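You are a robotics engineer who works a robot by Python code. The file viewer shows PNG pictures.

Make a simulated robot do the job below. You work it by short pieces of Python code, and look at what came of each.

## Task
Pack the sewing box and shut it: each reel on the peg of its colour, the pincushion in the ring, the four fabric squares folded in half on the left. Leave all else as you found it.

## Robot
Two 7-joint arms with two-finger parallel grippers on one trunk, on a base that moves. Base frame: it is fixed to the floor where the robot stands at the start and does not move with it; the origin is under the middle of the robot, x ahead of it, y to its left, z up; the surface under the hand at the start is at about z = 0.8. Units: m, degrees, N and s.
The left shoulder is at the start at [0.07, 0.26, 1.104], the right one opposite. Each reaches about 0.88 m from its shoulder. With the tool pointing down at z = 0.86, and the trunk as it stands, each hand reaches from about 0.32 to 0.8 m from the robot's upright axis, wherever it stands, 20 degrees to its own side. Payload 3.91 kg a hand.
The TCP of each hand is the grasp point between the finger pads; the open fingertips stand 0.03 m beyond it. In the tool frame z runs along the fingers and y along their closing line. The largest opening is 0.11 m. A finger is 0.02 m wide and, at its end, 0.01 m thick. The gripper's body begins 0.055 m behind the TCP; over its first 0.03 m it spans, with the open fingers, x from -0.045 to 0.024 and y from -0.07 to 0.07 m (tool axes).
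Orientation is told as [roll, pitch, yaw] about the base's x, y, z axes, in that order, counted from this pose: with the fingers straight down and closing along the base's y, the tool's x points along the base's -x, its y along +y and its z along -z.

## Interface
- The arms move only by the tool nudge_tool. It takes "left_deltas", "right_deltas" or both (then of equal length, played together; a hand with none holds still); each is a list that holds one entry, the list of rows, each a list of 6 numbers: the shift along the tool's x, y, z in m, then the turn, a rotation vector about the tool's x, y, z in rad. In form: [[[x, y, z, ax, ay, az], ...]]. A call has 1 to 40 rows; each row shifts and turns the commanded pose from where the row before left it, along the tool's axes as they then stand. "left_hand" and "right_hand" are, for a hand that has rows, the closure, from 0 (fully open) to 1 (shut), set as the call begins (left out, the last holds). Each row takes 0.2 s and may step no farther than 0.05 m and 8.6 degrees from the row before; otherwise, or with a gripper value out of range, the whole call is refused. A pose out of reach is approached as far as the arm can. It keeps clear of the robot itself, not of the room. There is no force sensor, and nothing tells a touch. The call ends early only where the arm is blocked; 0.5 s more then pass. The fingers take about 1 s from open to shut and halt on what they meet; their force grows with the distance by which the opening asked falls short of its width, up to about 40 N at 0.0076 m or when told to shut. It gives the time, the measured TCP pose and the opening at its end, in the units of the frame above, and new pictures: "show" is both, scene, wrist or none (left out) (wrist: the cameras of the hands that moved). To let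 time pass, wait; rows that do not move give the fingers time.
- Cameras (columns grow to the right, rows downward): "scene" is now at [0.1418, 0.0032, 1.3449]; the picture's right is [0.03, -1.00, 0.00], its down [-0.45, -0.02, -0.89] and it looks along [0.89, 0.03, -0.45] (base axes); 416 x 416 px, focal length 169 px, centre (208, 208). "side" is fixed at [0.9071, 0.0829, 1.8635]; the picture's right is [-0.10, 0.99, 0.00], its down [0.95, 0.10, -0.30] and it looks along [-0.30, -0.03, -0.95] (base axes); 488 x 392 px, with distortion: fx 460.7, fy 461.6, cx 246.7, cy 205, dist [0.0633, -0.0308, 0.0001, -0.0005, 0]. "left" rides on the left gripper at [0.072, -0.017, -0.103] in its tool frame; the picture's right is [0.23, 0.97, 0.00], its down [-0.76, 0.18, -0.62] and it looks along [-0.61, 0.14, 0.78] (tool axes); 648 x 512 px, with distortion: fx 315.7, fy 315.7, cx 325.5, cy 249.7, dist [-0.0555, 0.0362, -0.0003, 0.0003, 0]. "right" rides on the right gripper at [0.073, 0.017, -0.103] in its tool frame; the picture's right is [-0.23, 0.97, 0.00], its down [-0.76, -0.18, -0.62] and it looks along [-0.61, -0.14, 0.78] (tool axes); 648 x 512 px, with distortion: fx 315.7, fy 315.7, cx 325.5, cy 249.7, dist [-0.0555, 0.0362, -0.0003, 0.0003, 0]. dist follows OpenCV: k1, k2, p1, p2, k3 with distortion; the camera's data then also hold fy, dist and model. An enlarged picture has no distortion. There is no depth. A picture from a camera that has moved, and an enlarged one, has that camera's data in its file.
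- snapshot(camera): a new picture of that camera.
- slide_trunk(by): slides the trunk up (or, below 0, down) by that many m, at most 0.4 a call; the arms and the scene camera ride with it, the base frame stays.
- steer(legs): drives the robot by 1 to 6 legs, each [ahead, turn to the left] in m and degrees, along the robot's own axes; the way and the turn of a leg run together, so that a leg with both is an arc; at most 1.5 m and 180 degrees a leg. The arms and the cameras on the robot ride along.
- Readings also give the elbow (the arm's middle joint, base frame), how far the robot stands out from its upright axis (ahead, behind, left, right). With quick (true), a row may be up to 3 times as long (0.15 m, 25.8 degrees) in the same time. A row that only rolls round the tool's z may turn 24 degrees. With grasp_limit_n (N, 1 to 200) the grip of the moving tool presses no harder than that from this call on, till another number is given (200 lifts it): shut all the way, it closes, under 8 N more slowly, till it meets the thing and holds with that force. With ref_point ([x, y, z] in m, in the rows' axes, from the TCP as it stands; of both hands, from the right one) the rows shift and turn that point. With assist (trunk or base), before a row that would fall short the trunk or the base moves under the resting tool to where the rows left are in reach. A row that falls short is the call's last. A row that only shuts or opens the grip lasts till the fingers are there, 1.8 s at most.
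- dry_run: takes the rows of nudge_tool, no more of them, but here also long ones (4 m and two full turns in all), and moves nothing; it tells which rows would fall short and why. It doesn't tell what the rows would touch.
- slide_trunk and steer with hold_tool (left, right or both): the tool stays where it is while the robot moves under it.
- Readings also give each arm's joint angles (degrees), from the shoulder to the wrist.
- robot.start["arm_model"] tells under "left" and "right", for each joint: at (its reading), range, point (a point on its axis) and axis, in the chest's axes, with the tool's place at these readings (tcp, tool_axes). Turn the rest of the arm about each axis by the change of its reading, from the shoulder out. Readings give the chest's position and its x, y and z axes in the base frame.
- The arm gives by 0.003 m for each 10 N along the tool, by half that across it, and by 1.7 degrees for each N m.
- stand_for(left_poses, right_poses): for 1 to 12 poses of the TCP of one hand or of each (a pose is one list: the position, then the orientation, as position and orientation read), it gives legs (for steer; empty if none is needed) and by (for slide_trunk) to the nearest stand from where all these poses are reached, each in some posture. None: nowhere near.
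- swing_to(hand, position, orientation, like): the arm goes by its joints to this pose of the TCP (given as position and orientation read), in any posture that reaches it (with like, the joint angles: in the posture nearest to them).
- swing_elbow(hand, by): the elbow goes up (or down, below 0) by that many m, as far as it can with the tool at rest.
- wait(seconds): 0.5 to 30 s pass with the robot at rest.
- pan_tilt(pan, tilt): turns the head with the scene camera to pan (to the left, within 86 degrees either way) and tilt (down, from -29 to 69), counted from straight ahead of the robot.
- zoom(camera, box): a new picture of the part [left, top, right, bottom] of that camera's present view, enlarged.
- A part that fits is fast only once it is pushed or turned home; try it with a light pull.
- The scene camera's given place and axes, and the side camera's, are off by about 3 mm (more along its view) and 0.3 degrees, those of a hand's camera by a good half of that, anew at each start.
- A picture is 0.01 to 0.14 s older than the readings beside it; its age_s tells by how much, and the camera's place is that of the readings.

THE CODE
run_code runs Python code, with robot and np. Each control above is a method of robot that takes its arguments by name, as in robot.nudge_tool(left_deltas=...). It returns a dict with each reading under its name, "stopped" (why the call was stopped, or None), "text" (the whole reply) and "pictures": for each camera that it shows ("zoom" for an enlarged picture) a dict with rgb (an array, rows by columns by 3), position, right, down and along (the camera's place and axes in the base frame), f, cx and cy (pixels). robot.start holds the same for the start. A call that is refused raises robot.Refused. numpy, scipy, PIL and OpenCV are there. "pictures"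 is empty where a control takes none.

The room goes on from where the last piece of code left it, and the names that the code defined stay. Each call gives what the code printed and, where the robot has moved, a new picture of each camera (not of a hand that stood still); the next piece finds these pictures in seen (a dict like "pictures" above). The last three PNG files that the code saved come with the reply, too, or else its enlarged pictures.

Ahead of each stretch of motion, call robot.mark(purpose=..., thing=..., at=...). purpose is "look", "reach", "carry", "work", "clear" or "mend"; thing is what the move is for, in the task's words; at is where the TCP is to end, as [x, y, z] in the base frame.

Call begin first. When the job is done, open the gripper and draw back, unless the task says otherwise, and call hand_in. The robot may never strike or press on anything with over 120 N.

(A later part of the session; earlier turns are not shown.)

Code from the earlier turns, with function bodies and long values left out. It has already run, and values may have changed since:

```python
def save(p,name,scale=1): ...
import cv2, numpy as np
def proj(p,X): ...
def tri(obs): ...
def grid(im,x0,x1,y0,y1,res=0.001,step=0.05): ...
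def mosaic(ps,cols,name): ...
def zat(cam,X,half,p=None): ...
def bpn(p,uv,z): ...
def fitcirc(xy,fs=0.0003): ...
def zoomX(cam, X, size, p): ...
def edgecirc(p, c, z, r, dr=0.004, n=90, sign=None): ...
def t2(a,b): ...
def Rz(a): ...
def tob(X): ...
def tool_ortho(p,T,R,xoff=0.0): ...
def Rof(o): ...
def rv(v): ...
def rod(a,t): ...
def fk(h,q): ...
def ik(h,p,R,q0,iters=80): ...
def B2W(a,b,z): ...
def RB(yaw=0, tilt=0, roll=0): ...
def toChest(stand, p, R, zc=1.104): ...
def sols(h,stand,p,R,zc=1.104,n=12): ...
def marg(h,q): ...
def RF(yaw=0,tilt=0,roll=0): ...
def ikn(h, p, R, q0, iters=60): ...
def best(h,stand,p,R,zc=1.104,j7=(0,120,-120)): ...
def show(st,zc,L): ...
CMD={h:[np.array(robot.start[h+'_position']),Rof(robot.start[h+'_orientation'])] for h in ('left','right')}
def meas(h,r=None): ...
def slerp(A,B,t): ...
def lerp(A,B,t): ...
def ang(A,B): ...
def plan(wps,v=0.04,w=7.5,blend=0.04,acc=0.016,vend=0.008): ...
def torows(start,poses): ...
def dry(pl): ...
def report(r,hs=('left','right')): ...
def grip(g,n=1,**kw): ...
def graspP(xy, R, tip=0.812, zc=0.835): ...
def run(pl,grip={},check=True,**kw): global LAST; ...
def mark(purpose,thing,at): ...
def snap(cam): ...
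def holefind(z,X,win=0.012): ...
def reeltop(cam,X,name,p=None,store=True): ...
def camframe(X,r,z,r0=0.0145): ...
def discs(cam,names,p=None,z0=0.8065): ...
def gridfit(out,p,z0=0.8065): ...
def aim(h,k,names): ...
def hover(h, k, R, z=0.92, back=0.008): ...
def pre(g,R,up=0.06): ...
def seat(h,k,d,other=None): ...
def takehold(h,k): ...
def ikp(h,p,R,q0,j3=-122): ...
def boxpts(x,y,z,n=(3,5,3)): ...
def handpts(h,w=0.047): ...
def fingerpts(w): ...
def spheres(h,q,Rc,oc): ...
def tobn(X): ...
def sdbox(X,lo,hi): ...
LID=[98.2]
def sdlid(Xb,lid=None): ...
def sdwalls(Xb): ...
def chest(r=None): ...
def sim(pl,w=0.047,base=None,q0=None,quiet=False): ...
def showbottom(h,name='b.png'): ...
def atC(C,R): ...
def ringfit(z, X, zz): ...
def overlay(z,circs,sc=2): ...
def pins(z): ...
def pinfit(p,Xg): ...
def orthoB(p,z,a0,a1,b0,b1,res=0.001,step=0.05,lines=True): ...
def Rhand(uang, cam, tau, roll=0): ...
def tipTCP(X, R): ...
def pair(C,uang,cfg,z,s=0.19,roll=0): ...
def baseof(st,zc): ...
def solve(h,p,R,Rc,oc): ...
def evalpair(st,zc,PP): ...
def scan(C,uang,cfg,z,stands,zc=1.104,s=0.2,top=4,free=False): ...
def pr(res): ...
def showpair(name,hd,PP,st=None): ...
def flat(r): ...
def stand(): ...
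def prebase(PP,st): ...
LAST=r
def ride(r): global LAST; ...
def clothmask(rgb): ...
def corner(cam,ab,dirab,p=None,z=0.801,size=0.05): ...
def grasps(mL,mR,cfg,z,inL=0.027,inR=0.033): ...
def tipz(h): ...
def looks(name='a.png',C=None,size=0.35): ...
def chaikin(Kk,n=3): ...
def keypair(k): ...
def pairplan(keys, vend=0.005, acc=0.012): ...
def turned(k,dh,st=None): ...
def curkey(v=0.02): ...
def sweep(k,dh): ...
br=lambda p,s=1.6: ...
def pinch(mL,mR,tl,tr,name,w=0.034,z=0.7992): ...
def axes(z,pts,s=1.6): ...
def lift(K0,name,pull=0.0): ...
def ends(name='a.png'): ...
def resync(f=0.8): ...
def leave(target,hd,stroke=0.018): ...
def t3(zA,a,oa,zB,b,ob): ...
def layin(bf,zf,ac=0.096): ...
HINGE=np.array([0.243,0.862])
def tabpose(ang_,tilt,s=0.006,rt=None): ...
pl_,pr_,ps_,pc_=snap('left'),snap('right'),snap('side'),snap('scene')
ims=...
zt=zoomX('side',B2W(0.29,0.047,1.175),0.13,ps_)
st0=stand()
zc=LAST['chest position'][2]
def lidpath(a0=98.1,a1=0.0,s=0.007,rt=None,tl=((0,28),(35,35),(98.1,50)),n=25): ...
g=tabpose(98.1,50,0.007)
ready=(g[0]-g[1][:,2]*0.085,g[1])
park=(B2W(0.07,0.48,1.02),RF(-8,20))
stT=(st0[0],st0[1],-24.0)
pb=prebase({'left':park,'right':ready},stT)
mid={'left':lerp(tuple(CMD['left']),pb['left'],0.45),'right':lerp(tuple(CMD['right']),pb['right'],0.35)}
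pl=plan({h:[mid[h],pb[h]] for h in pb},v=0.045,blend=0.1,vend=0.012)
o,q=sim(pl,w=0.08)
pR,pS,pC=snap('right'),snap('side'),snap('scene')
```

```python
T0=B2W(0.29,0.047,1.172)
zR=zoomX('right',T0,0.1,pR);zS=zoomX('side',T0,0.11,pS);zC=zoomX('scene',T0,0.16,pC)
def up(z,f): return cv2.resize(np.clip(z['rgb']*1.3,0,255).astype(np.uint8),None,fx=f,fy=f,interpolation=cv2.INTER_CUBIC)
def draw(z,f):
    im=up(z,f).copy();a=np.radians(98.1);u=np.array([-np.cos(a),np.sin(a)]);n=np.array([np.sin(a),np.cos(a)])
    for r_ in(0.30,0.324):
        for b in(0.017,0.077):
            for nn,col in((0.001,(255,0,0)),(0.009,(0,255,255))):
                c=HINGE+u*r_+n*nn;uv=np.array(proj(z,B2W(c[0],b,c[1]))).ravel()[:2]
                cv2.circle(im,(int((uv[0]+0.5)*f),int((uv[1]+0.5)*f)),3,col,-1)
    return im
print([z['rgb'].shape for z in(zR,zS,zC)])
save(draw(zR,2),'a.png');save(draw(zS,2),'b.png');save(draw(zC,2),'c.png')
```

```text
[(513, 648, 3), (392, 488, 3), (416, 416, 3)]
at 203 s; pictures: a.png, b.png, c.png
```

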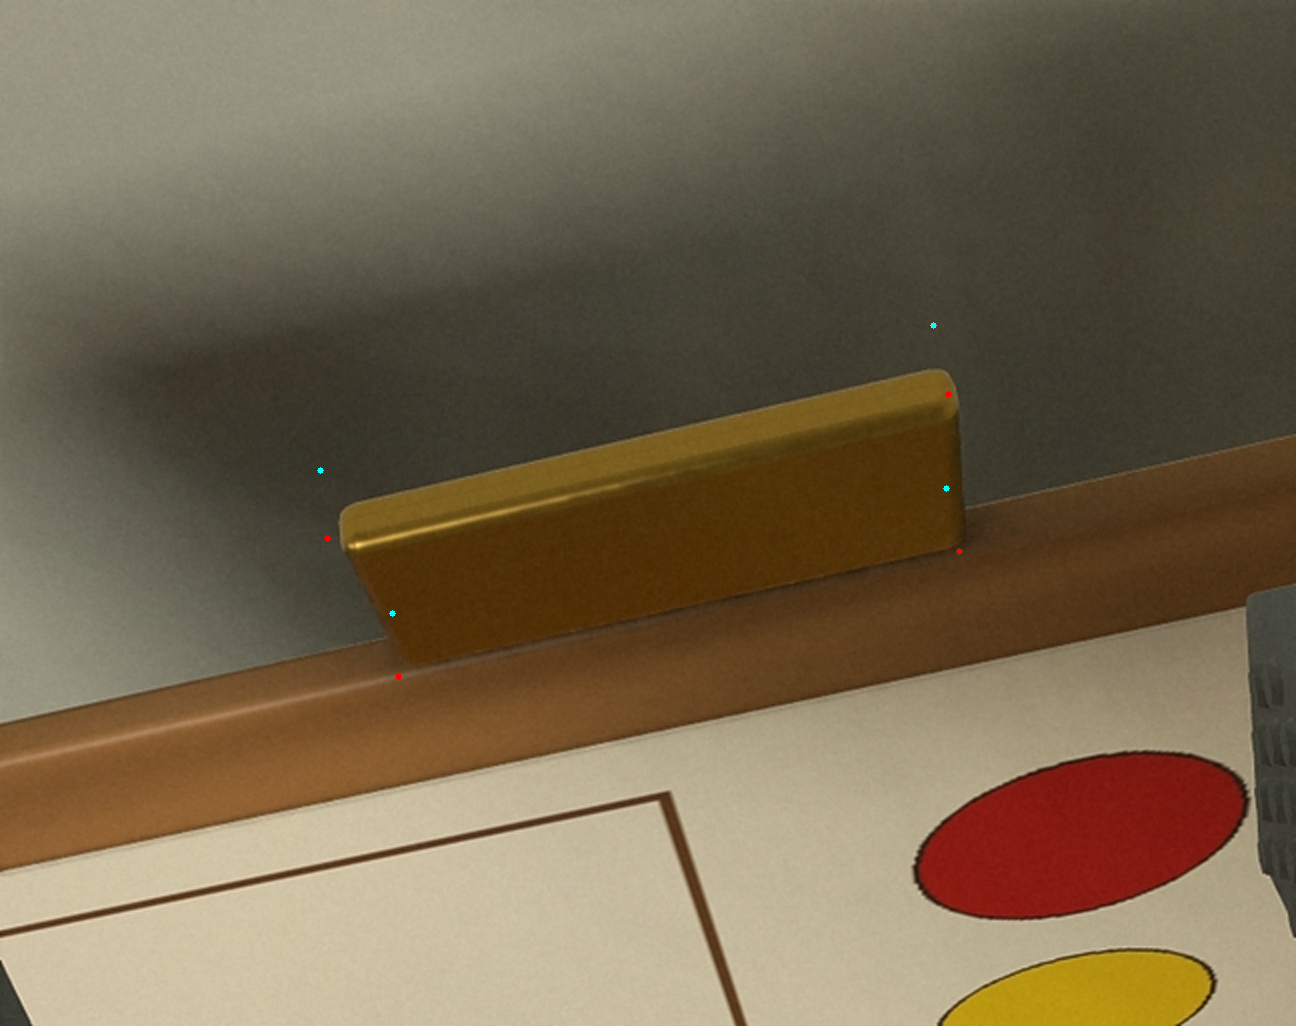

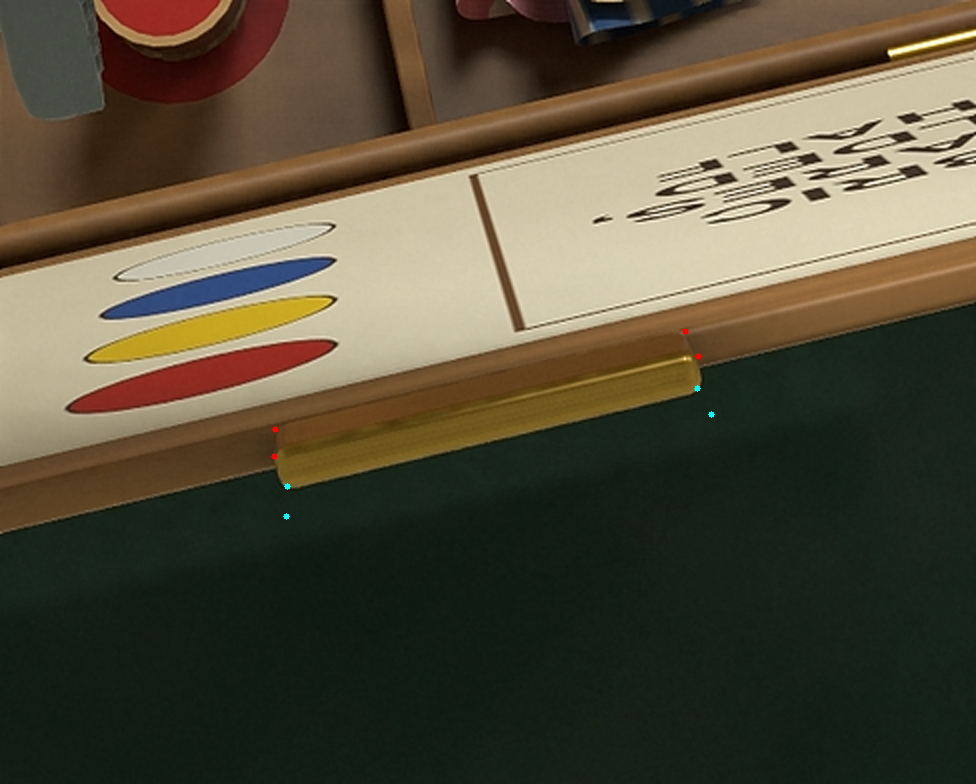

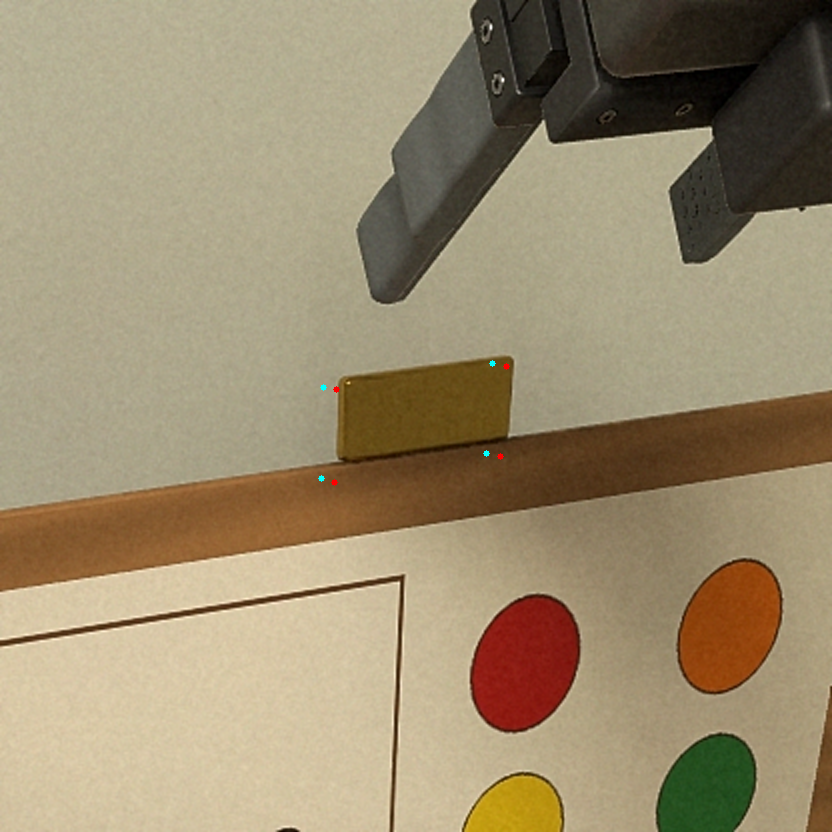

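```python
p,R=meas('right');w=LAST['right_gripper_width']
def drawf(z,f):
    im=up(z,f).copy()
    for s in(1,-1):
        for x in(-0.01,0.01):
            for y,col in((w/2,(255,0,0)),(w/2+0.01,(0,255,255))):
                uv=proj(z,p+R@np.array([x,s*y,0.03]))[0]
                cv2.circle(im,(int((uv[0]+0.5)*f),int((uv[1]+0.5)*f)),3,col,-1)
    return im
zR2=zoomX('right',p+R[:,2]*0.03,0.13,pR);zS2=zoomX('side',p+R[:,2]*0.03,0.13,pS)
save(drawf(zR2,2),'a.png');save(drawf(zS2,2),'b.png');save(drawf(zC,2),'c.png')
h=lambda u,v:(u/2-0.5,v/2-0.5)
for nm,a_,b_,c_ in(('top L',(342,552),(700,356),(343,377)),('top R',(958,413),(277,453),(514,356)),('foot L',(410,665),(688,333),(342,461)),('foot R',(965,545),(277,430),(509,438))):
    X,e=tri([(zR,*h(*a_)),(zC,*h(*c_))]);X2,e2=tri([(zR,*h(*a_)),(zS,*h(*b_))]);X3,e3=tri([(zC,*h(*c_)),(zS,*h(*b_))])
    print(nm,'R+C',tob(X),np.round(e,4),'R+S',tob(X2),np.round(e2,4),'C+S',tob(X3))
print(tob(zR['position']),tob(zC['position']),tob(zS['position']))
```

```text
top L R+C [0.2868 0.0757 1.1859] [0.001 0.001] R+S [0.2899 0.0769 1.1791] [0.0004 0.0004] C+S [0.2892 0.0763 1.186 ]
top R R+C [0.2858 0.0171 1.1861] [0.0003 0.0003] R+S [0.2893 0.0168 1.1798] [0.0006 0.0006] C+S [0.2887 0.0167 1.1856]
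foot L R+C [0.285  0.075  1.1644] [0.0007 0.0007] R+S [0.2868 0.0765 1.1593] [0.0009 0.0009] C+S [0.286  0.0763 1.1647]
foot R R+C [0.2838 0.0167 1.1647] [0.0001 0.0001] R+S [0.2865 0.0168 1.1598] [0.0004 0.0004] C+S [0.2858 0.0165 1.1642]
[0.1802 0.0327 1.3647] [-0.3235  0.4326  1.3628] [0.2822 0.0441 1.8635]
at 203 s; pictures: a.png, b.png, c.png
```

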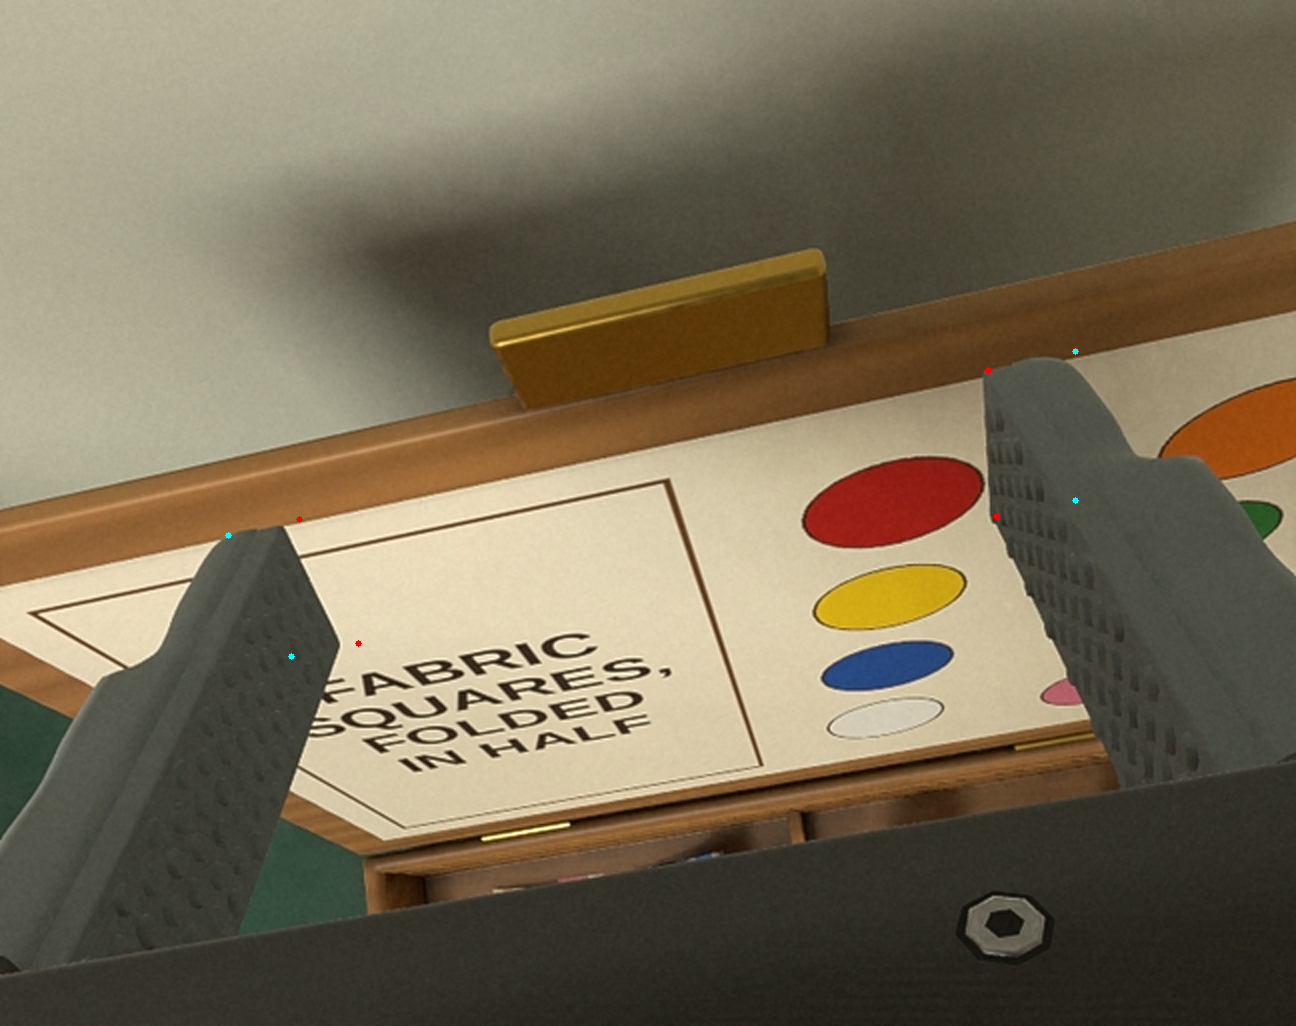

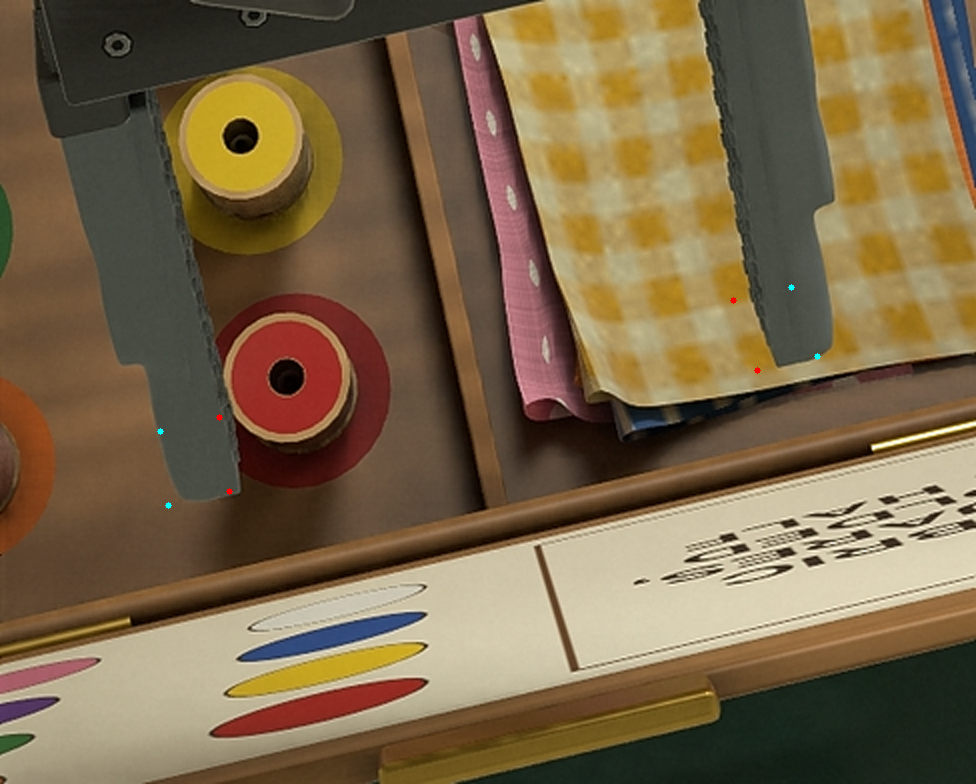

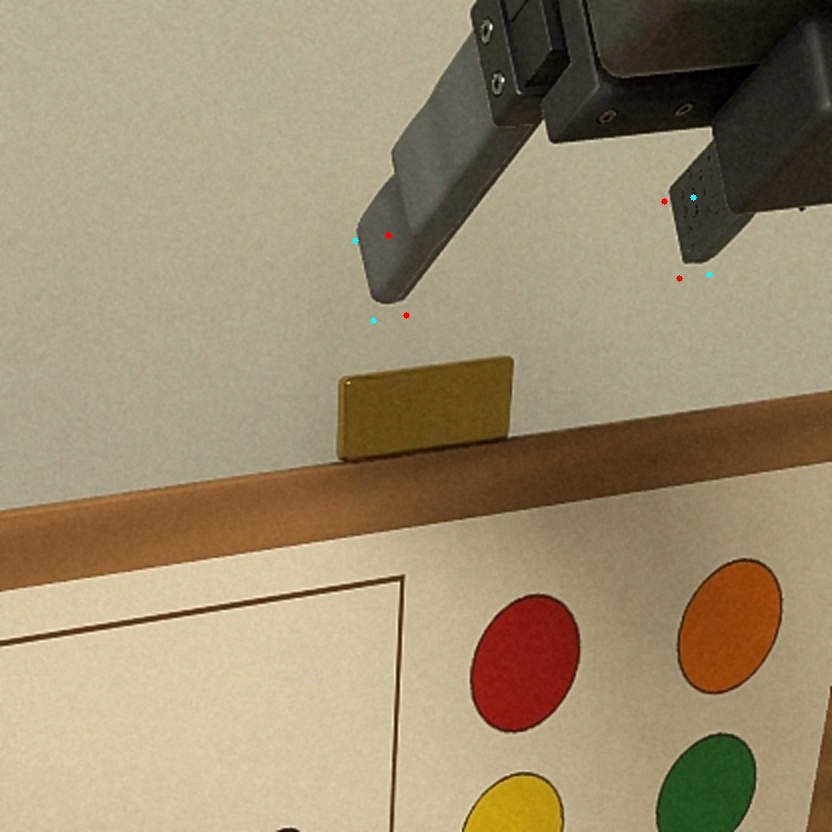

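```python
H0=B2W(0.244,0.17,0.862)
pL=snap('left')
def crop(p,X,half=40,f=8):
    uv=proj(p,X)[0];u0,v0=int(uv[0])-half,max(0,int(uv[1])-half//2)
    im=cv2.resize(np.clip(p['rgb'][v0:v0+half,u0:u0+2*half]*1.3,0,255).astype(np.uint8),None,fx=f,fy=f,interpolation=cv2.INTER_CUBIC)
    cv2.circle(im,(int((uv[0]-u0+0.5)*f),int((uv[1]-v0+0.5)*f)),3,(255,0,0),-1);print(u0,v0);return im
save(crop(pl_,H0,60,8),'a.png')
zR3=zoomX('right',H0,0.12,pR);zS3=zoomX('side',H0,0.12,pS);zC3=zoomX('scene',H0,0.16,pC)
def dd(z):
    im=up(z,1.3).copy();uv=proj(z,H0)[0];cv2.circle(im,(int((uv[0]+0.5)*1.3),int((uv[1]+0.5)*1.3)),2,(255,0,0),-1);return im
mosaic([dd(zR3),dd(zS3)],2,'b.png');save(up(zC3,2),'c.png')
```

```text
157 11
at 203 s; pictures: a.png, b.png, c.png
```

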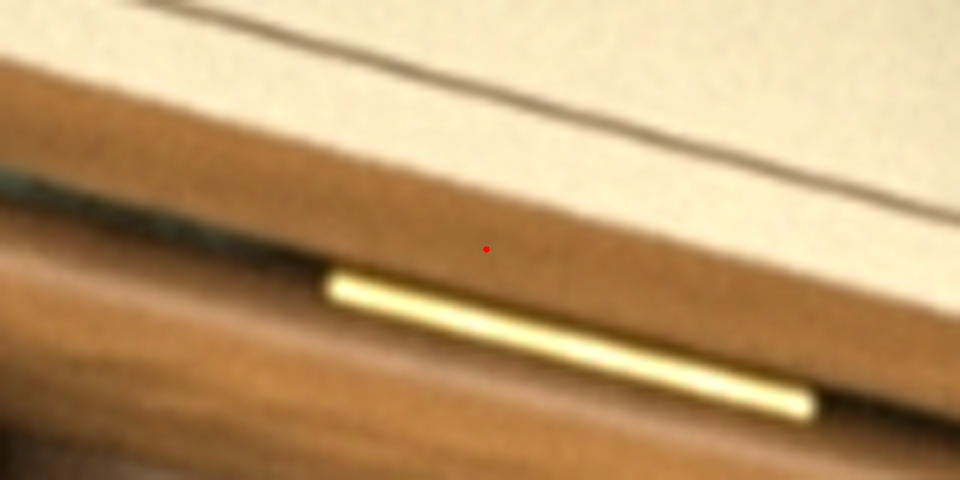

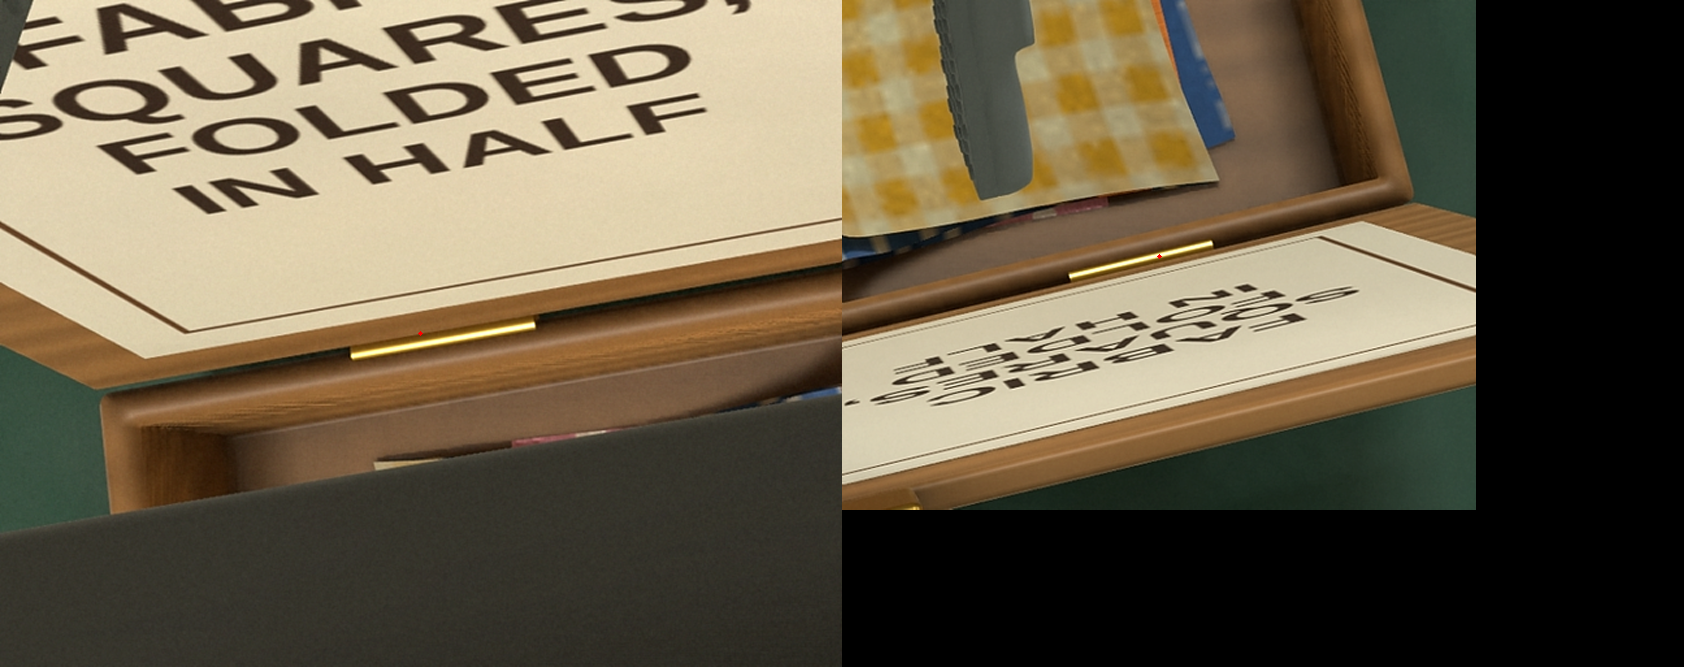

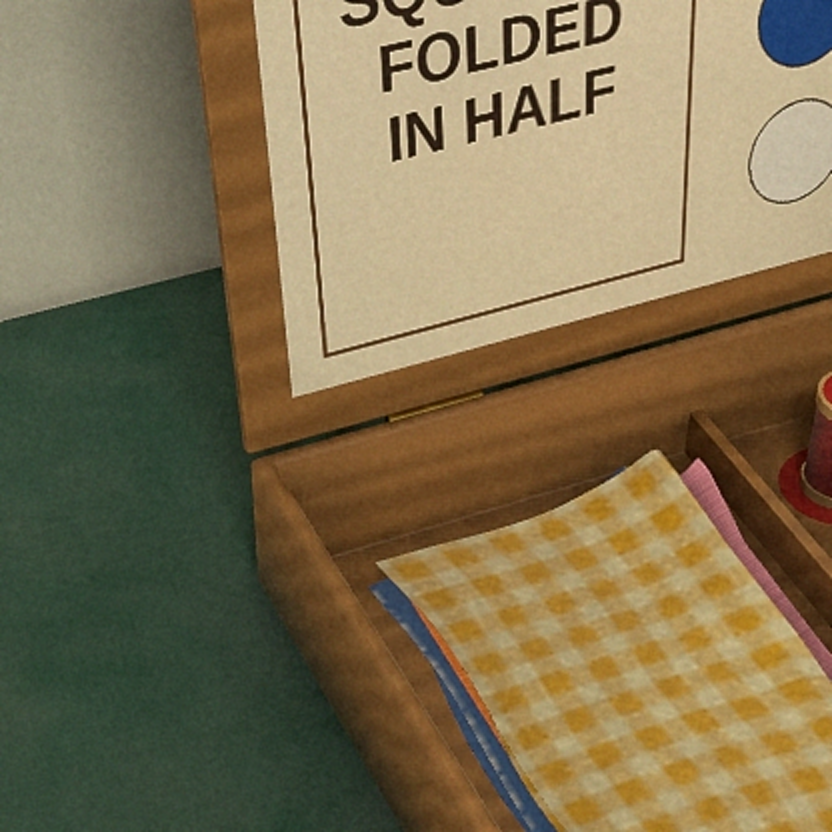

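```python
oL=[(pl_,157+325/8-0.5,11+278/8-0.5),(pl_,157+822/8-0.5,11+402/8-0.5)]
oR=[(zR3,350/1.3-0.5,354/1.3-0.5),(zR3,535/1.3-0.5,322/1.3-0.5)]
oS=[(zS3,(1213-842)/1.3-0.5,245/1.3-0.5),(zS3,(1069-842)/1.3-0.5,277/1.3-0.5)]
oC=[(zC3,*h(387,418)),(zC3,*h(483,395))]
for i in(0,1):
    for nm,ob in(('LR',[oL[i],oR[i]]),('LS',[oL[i],oS[i]]),('RC',[oR[i],oC[i]]),('SC',[oS[i],oC[i]]),('all',[oL[i],oR[i],oS[i],oC[i]])):
        X,e=tri(ob);print(i,nm,tob(X),np.round(e,4))
```

```text
0 LR [0.2458 0.1929 0.8346] [0.0013 0.0013]
0 LS [0.2435 0.1879 0.8447] [0.0004 0.0004]
0 RC [0.2417 0.1844 0.8673] [0.0002 0.0002]
0 SC [0.2442 0.1841 0.8656] [0.0006 0.0006]
0 all [0.2419 0.1839 0.8651] [0.0043 0.001  0.0027 0.0016]
1 LR [0.2421 0.1444 0.8544] [0.0025 0.0025]
1 LS [0.2435 0.1452 0.8438] [0.0014 0.0014]
1 RC [0.2415 0.1437 0.866 ] [0.0005 0.0005]
1 SC [0.2434 0.1434 0.8645] [0.0012 0.0012]
1 all [0.2417 0.1431 0.8642] [0.004  0.0014 0.0027 0.001 ]
at 203 s; pictures: none, as the robot has not moved
```

```python
HINGE=np.array([0.2425,0.8615]);RT=0.317;NT=0.004;BT=0.0452
g=tabpose(98.0,50,0.007)
print(tob(g[0]),tob(g[0]+g[1][:,2]*0.023))
pl=plan({'right':[g]},v=0.03,vend=0.005,acc=0.012)
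LID[0]=98.0
o,q=sim(pl,w=0.08)
mark('reach','brass tab of the sewing box lid',g[0])
r=run(pl,{'right':0.08})
pR,pS,pC=snap('right'),snap('side'),snap('scene')
p,R=meas('right');w=LAST['right_gripper_width'];print(tob(p),tob(p+R[:,2]*0.023))
zR=zoomX('right',T0,0.12,pR);zS=zoomX('side',T0,0.12,pS);zC=zoomX('scene',T0,0.14,pC)
save(drawf(zR,1.5),'a.png');save(drawf(zS,2),'b.png');save(drawf(zC,2),'c.png')
```

```text
[0.273  0.0452 1.1896] [0.2906 0.0452 1.1749]
5 rows {'left lid': (0.257, 0), 'left body-wall': (0.266, 0), 'left finger-wall': (0.227, 0), 'left body z': (1.056, 0), 'left margin': (13.369, 0), 'right lid': (0.002, 4), 'right body-wall': (0.33, 4), 'right finger-wall': (0.306, 4), 'right body z': (1.141, 4), 'right margin': (25.0, 1), 'arms': (0.288, 4)} {'left': array([ 132.,   23., -122.,  131.,  -65.,    3.,   27.]), 'right': array([ 117.,    4., -122.,   40.,  -39.,   23.,  -57.])}
right box [0.2752 0.0485 1.1882] err mm [ 1.1  3.8 -1.4] deg 0.72 w 0.08 q [114.6, 3.0, -113.9, 33.9, -46.1, 20.4, -66.2] elb [-0.16  0.08  1.3 ]
t 204.3 base [0.0821, 0.2727, -5.7] chest z 1.1535 stopped None
[0.2752 0.0485 1.1882] [0.2927 0.0484 1.1732]
at 204 s; pictures: scene, right, side, a.png, b.png, c.png
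```

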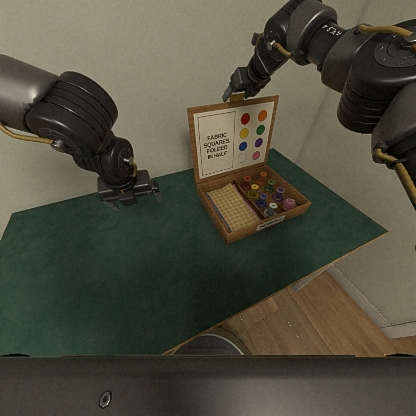

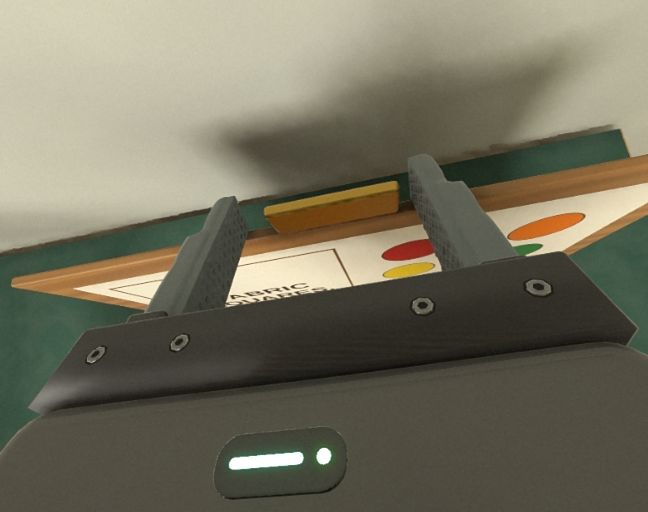

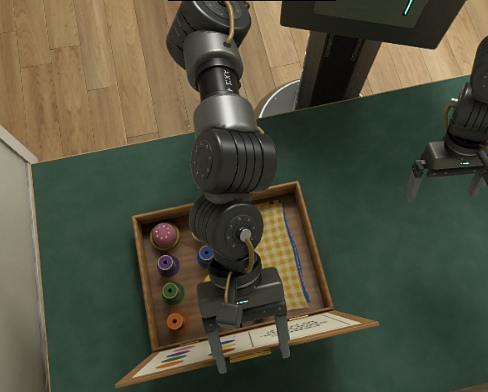

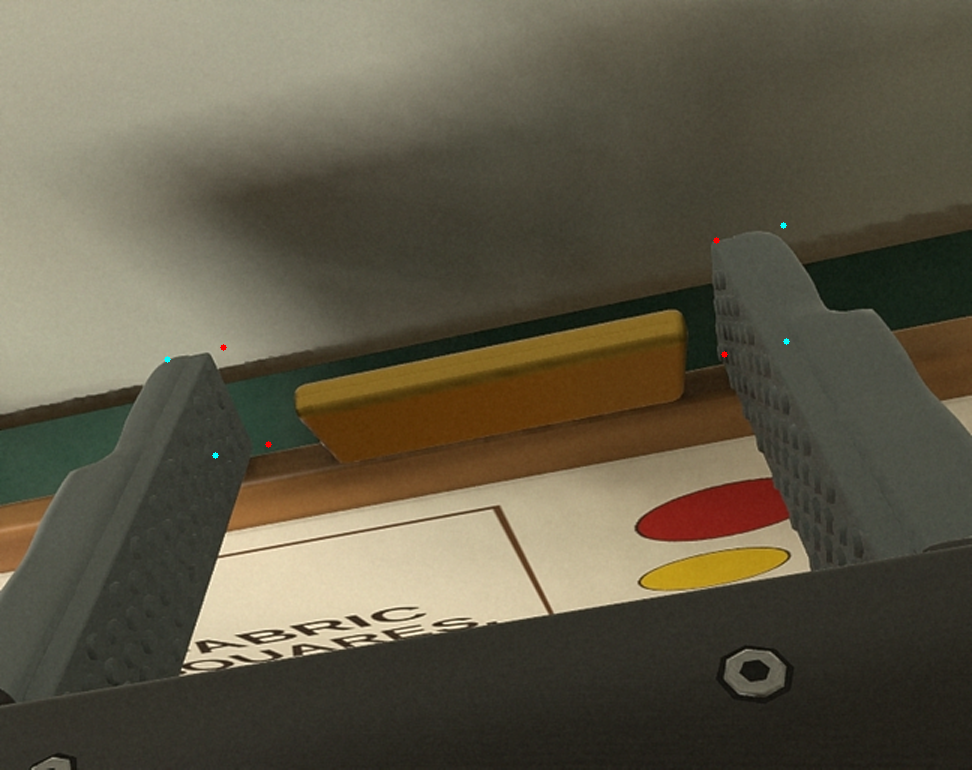

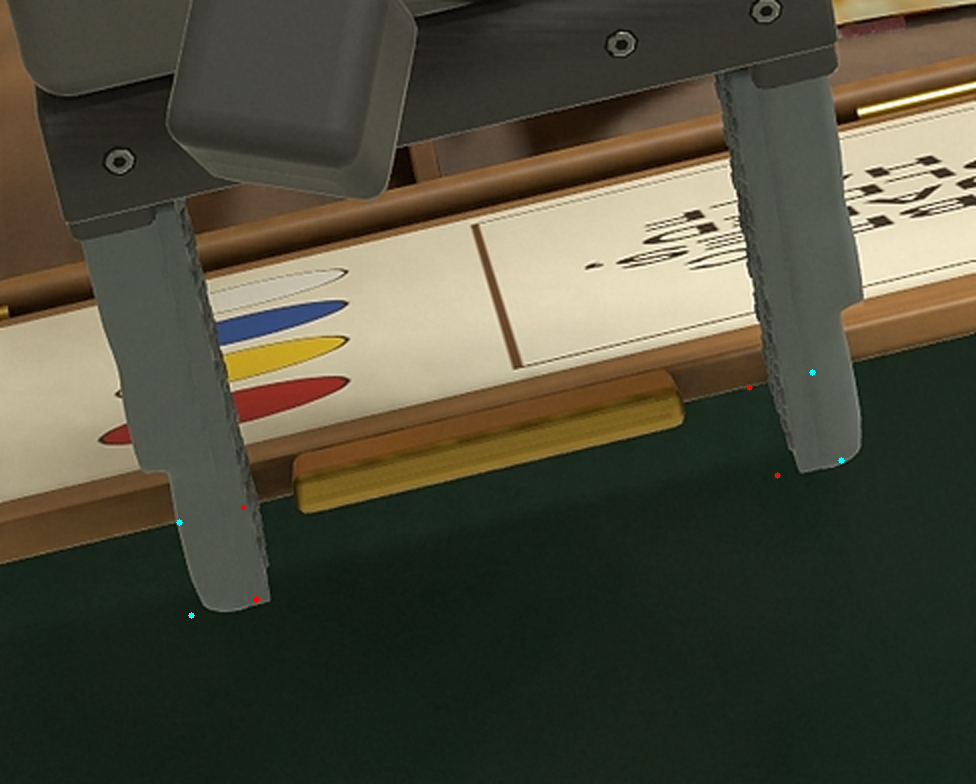

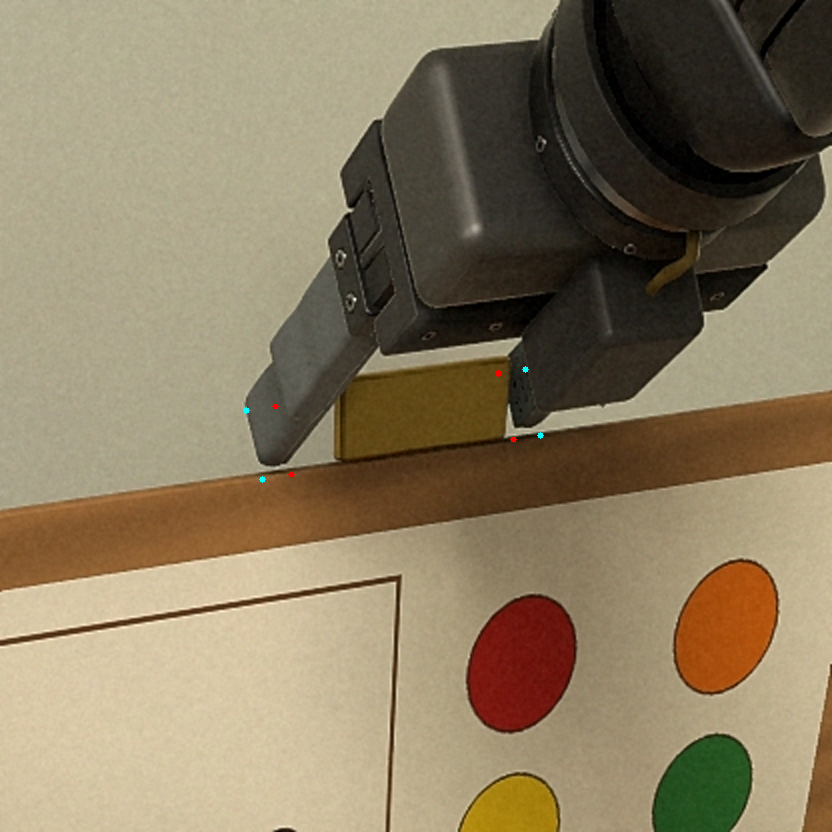

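```python
from scipy.spatial.transform import Rotation as Rot
p,R=meas('right');dv=Rot.from_matrix(R@CMD['right'][1].T).as_rotvec();print('rot off deg',np.degrees(dv))
D1=Rz(np.radians(19.6))@(pb['right'][0]-B2W(-0.0442,0.0865,0.9807));D2=g[0]-ready[0]
print('predicted drift',np.cross(dv,D1)*1000,np.cross(dv,D2)*1000,'seen',(p-CMD['right'][0])*1000)
print(LAST['text'])
```

```text
rot off deg [-0.56    0.4439 -0.0576]
predicted drift [ 1.8957  2.3701 -0.1635] [-0.3993 -0.5878 -0.6483] seen [ 1.0878  3.8243 -1.4424]
time_s: 204.3
left_position: [0.5669, 0.4296, 1.0189]
left_orientation: [-0.3, 20.4, -169.7]
left_gripper_width: 0.1099
left_joint angles: [128.1, 24.4, -115.7, 131.1, -71.4, 2.7, 27.9]
left_elbow: [0.475, 0.627, 1.363]
right_position: [0.8991, 0.0848, 1.1882]
right_orientation: [0.6, 49.4, -161.1]
right_gripper_width: 0.08
right_joint angles: [114.6, 3.0, -113.9, 33.9, -46.1, 20.4, -66.2]
right_elbow: [0.4749, -0.019, 1.3]
right joints allow a turn about the tool's z of: [260.0, -130.0]
trunk travel left (down, up): [-0.664, 0.276]
robot x, y, heading: [0.0821, 0.2727, -5.7]
stands out: [0.88, 0.28, 0.46, 0.33]
chest position: [0.0812, 0.2723, 1.1535]
chest axes: [[0.9954, -0.0961, -0.0002], [0.0961, 0.9954, 0.0], [0.0002, 0.0, 1.0]]
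head pan, tilt: [0.1, 48.0]
at 204 s; pictures: none, as the robot has not moved
```

```python
CMD['right']=[CMD['right'][0]+0.8*(p-CMD['right'][0]),Rot.from_rotvec(dv*0.85).as_matrix()@CMD['right'][1]]
BT=0.0445
g=tabpose(98.0,50,0.007)
r=run({'right':[g]})
r=grip({'right':0.0},grasp_limit_n=15)
pR,pS,pC=snap('right'),snap('side'),snap('scene')
p,R=meas('right');w=LAST['right_gripper_width'];print(tob(p),tob(p+R[:,2]*0.023))
zR=zoomX('right',T0,0.12,pR);zS=zoomX('side',T0,0.12,pS);zC=zoomX('scene',T0,0.14,pC)
save(up(zR,1.5),'a.png');save(up(zS,2),'b.png');save(up(zC,2),'c.png')
# the arc, in the model
A,PP=lidpath(98,0,0.007)
q={k:np.array(LAST[k+'_joint angles']) for k in CMD}
for a_,P in list(zip(A,PP))[::2]:
    LID[0]=a_;o,q=sim({'right':[P]},w=0.06,q0=q,quiet=True);print(round(a_),{k:v[0] for k,v in o.items() if k in('left lid','right lid','right body-wall','right finger-wall','right margin','arms')})
LID[0]=98.0
```

```text
right box [0.2734 0.0443 1.19  ] err mm [ 0.5 -0.   0.4] deg 0.17 w 0.08 q [114.7, 4.3, -112.9, 35.5, -45.7, 19.2, -66.1] elb [-0.16  0.08  1.3 ]
t 204.9 base [0.0821, 0.2727, -5.7] chest z 1.1535 stopped None
right box [0.2739 0.0445 1.1897] err mm [0.9 0.3 0.1] deg 0.20 w 0.0598 q [114.6, 4.2, -113.1, 35.2, -45.7, 19.4, -66.2] elb [-0.16  0.08  1.3 ]
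t 207.2 base [0.0821, 0.2727, -5.7] chest z 1.1535 stopped None
[0.2739 0.0445 1.1897] [0.2915 0.0444 1.1749]
98 {'left lid': 0.263, 'right lid': -0.002, 'right body-wall': 0.33, 'right finger-wall': 0.306, 'right margin': 25.014, 'arms': 0.288}
90 {'left lid': 0.248, 'right lid': -0.001, 'right body-wall': 0.346, 'right finger-wall': 0.306, 'right margin': 25.018, 'arms': 0.293}
82 {'left lid': 0.225, 'right lid': 0.001, 'right body-wall': 0.357, 'right finger-wall': 0.306, 'right margin': 25.0, 'arms': 0.3}
74 {'left lid': 0.203, 'right lid': 0.003, 'right body-wall': 0.34, 'right finger-wall': 0.306, 'right margin': 25.0, 'arms': 0.308}
65 {'left lid': 0.185, 'right lid': 0.002, 'right body-wall': 0.32, 'right finger-wall': 0.306, 'right margin': 25.059, 'arms': 0.31}
57 {'left lid': 0.174, 'right lid': 0.002, 'right body-wall': 0.299, 'right finger-wall': 0.283, 'right margin': 25.0, 'arms': 0.311}
49 {'left lid': 0.171, 'right lid': 0.001, 'right body-wall': 0.277, 'right finger-wall': 0.245, 'right margin': 25.0, 'arms': 0.311}
41 {'left lid': 0.175, 'right lid': -0.0, 'right body-wall': 0.249, 'right finger-wall': 0.206, 'right margin': 25.0, 'arms': 0.313}
33 {'left lid': 0.181, 'right lid': -0.002, 'right body-wall': 0.22, 'right finger-wall': 0.166, 'right margin': 21.767, 'arms': 0.316}
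24 {'left lid': 0.191, 'right lid': -0.003, 'right body-wall': 0.191, 'right finger-wall': 0.125, 'right margin': 17.651, 'arms': 0.319}
16 {'left lid': 0.206, 'right lid': -0.003, 'right body-wall': 0.162, 'right finger-wall': 0.084, 'right margin': 15.48, 'arms': 0.323}
8 {'left lid': 0.216, 'right lid': -0.003, 'right body-wall': 0.131, 'right finger-wall': 0.045, 'right margin': 15.475, 'arms': 0.331}
0 {'left lid': 0.228, 'right lid': -0.003, 'right body-wall': 0.093, 'right finger-wall': 0.009, 'right margin': 17.697, 'arms': 0.339}
at 207 s; pictures: scene, right, side, a.png, b.png, c.png
```

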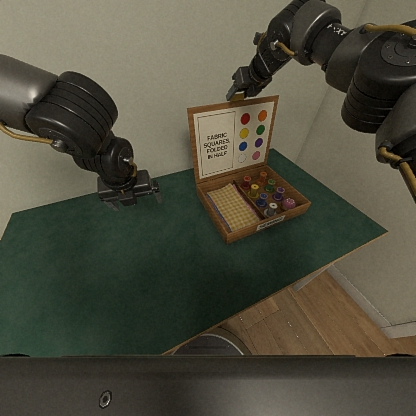

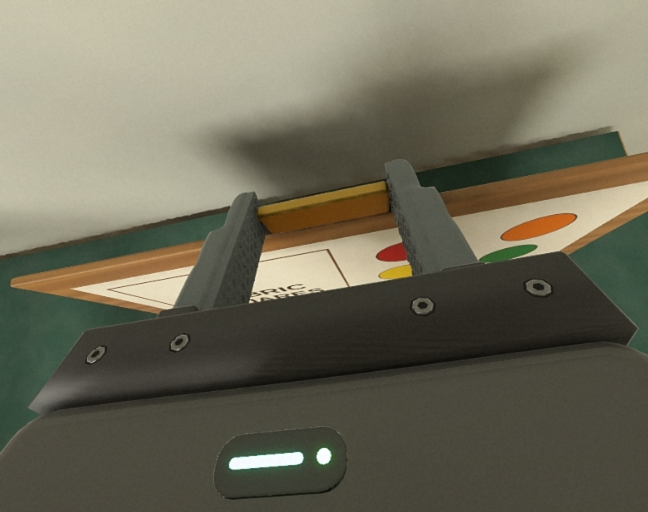

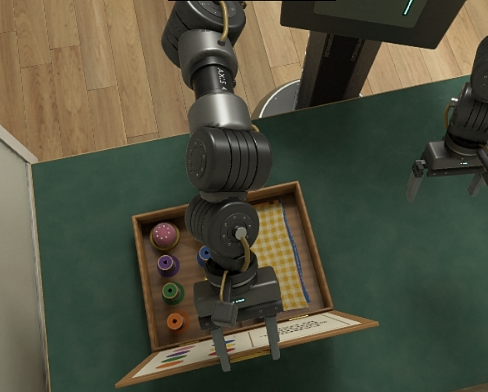

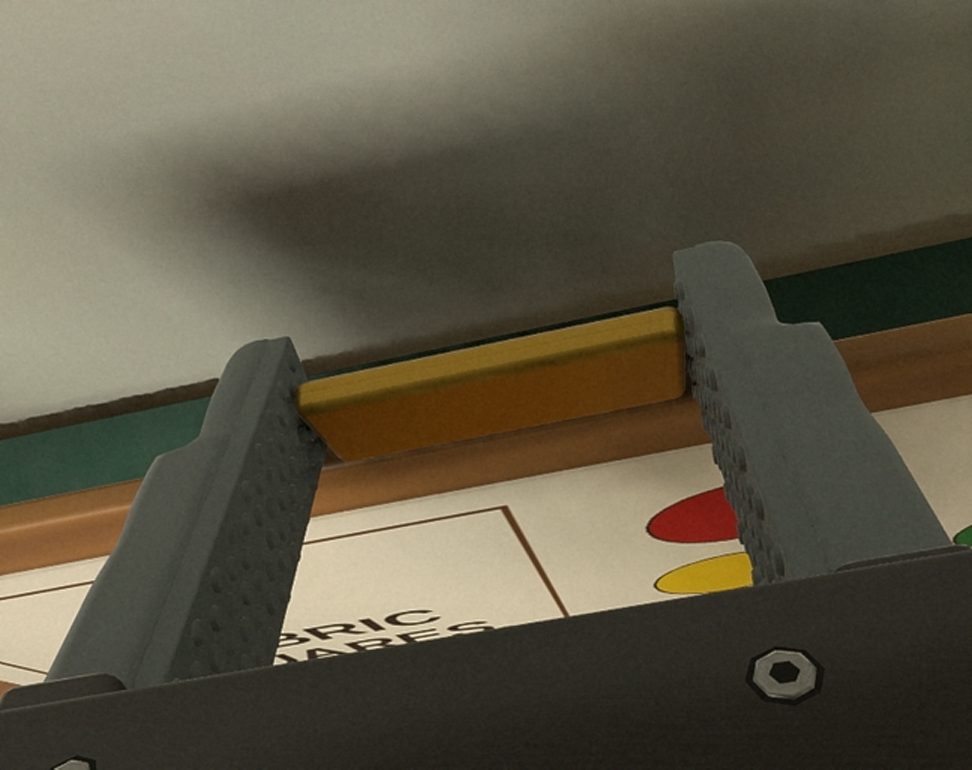

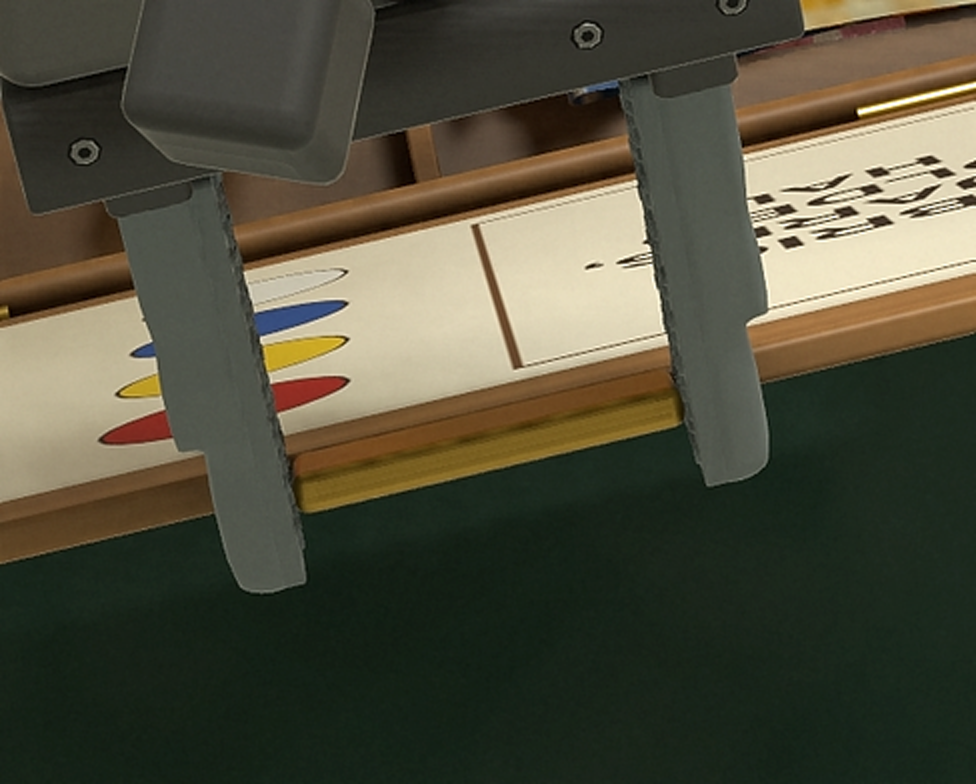

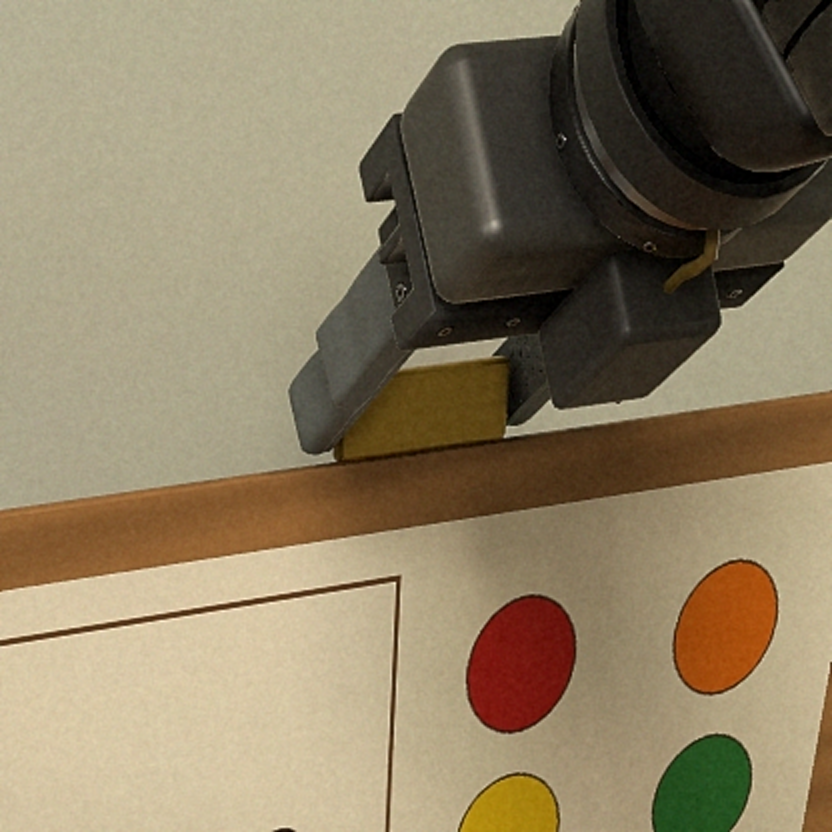

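```python
TL=((0,28),(35,35),(98.0,50))
def arc(a0,a1,n):
    return [tabpose(a,np.interp(a,[t[0] for t in TL],[t[1] for t in TL]),0.007,np.interp(a,[0,98],[0.316,0.317])) for a in np.linspace(a0,a1,n+1)[1:]]
pl=plan({'right':arc(98,42,28)},v=0.026,blend=0.002,vend=0.006,acc=0.006)
print(len(pl['right']))
mark('work','lid of the sewing box',arc(5,0,1)[0][0])
r=run(pl)
pR,pS,pC=snap('right'),snap('side'),snap('scene')
p,R=meas('right');T1=p+R[:,2]*0.023;print(tob(T1))
zR=zoomX('right',T1,0.12,pR);zS=zoomX('side',T1,0.14,pS);zC=zoomX('scene',T1,0.14,pC)
save(up(zR,1.5),'a.png');save(up(zS,2),'b.png');save(up(zC,2),'c.png')
```

```text
15
right box [-0.0026  0.0452  1.0946] err mm [ 0.8  1.  -0.1] deg 0.11 w 0.0598 q [122.4, 43.0, -104.4, 114.9, -63.0, -3.2, -39.7] elb [-0.35 -0.1   1.31]
t 210.8 base [0.0821, 0.2727, -5.7] chest z 1.1534 stopped None
[0.0111 0.0451 1.0762]
at 211 s; pictures: scene, right, side, a.png, b.png, c.png
```

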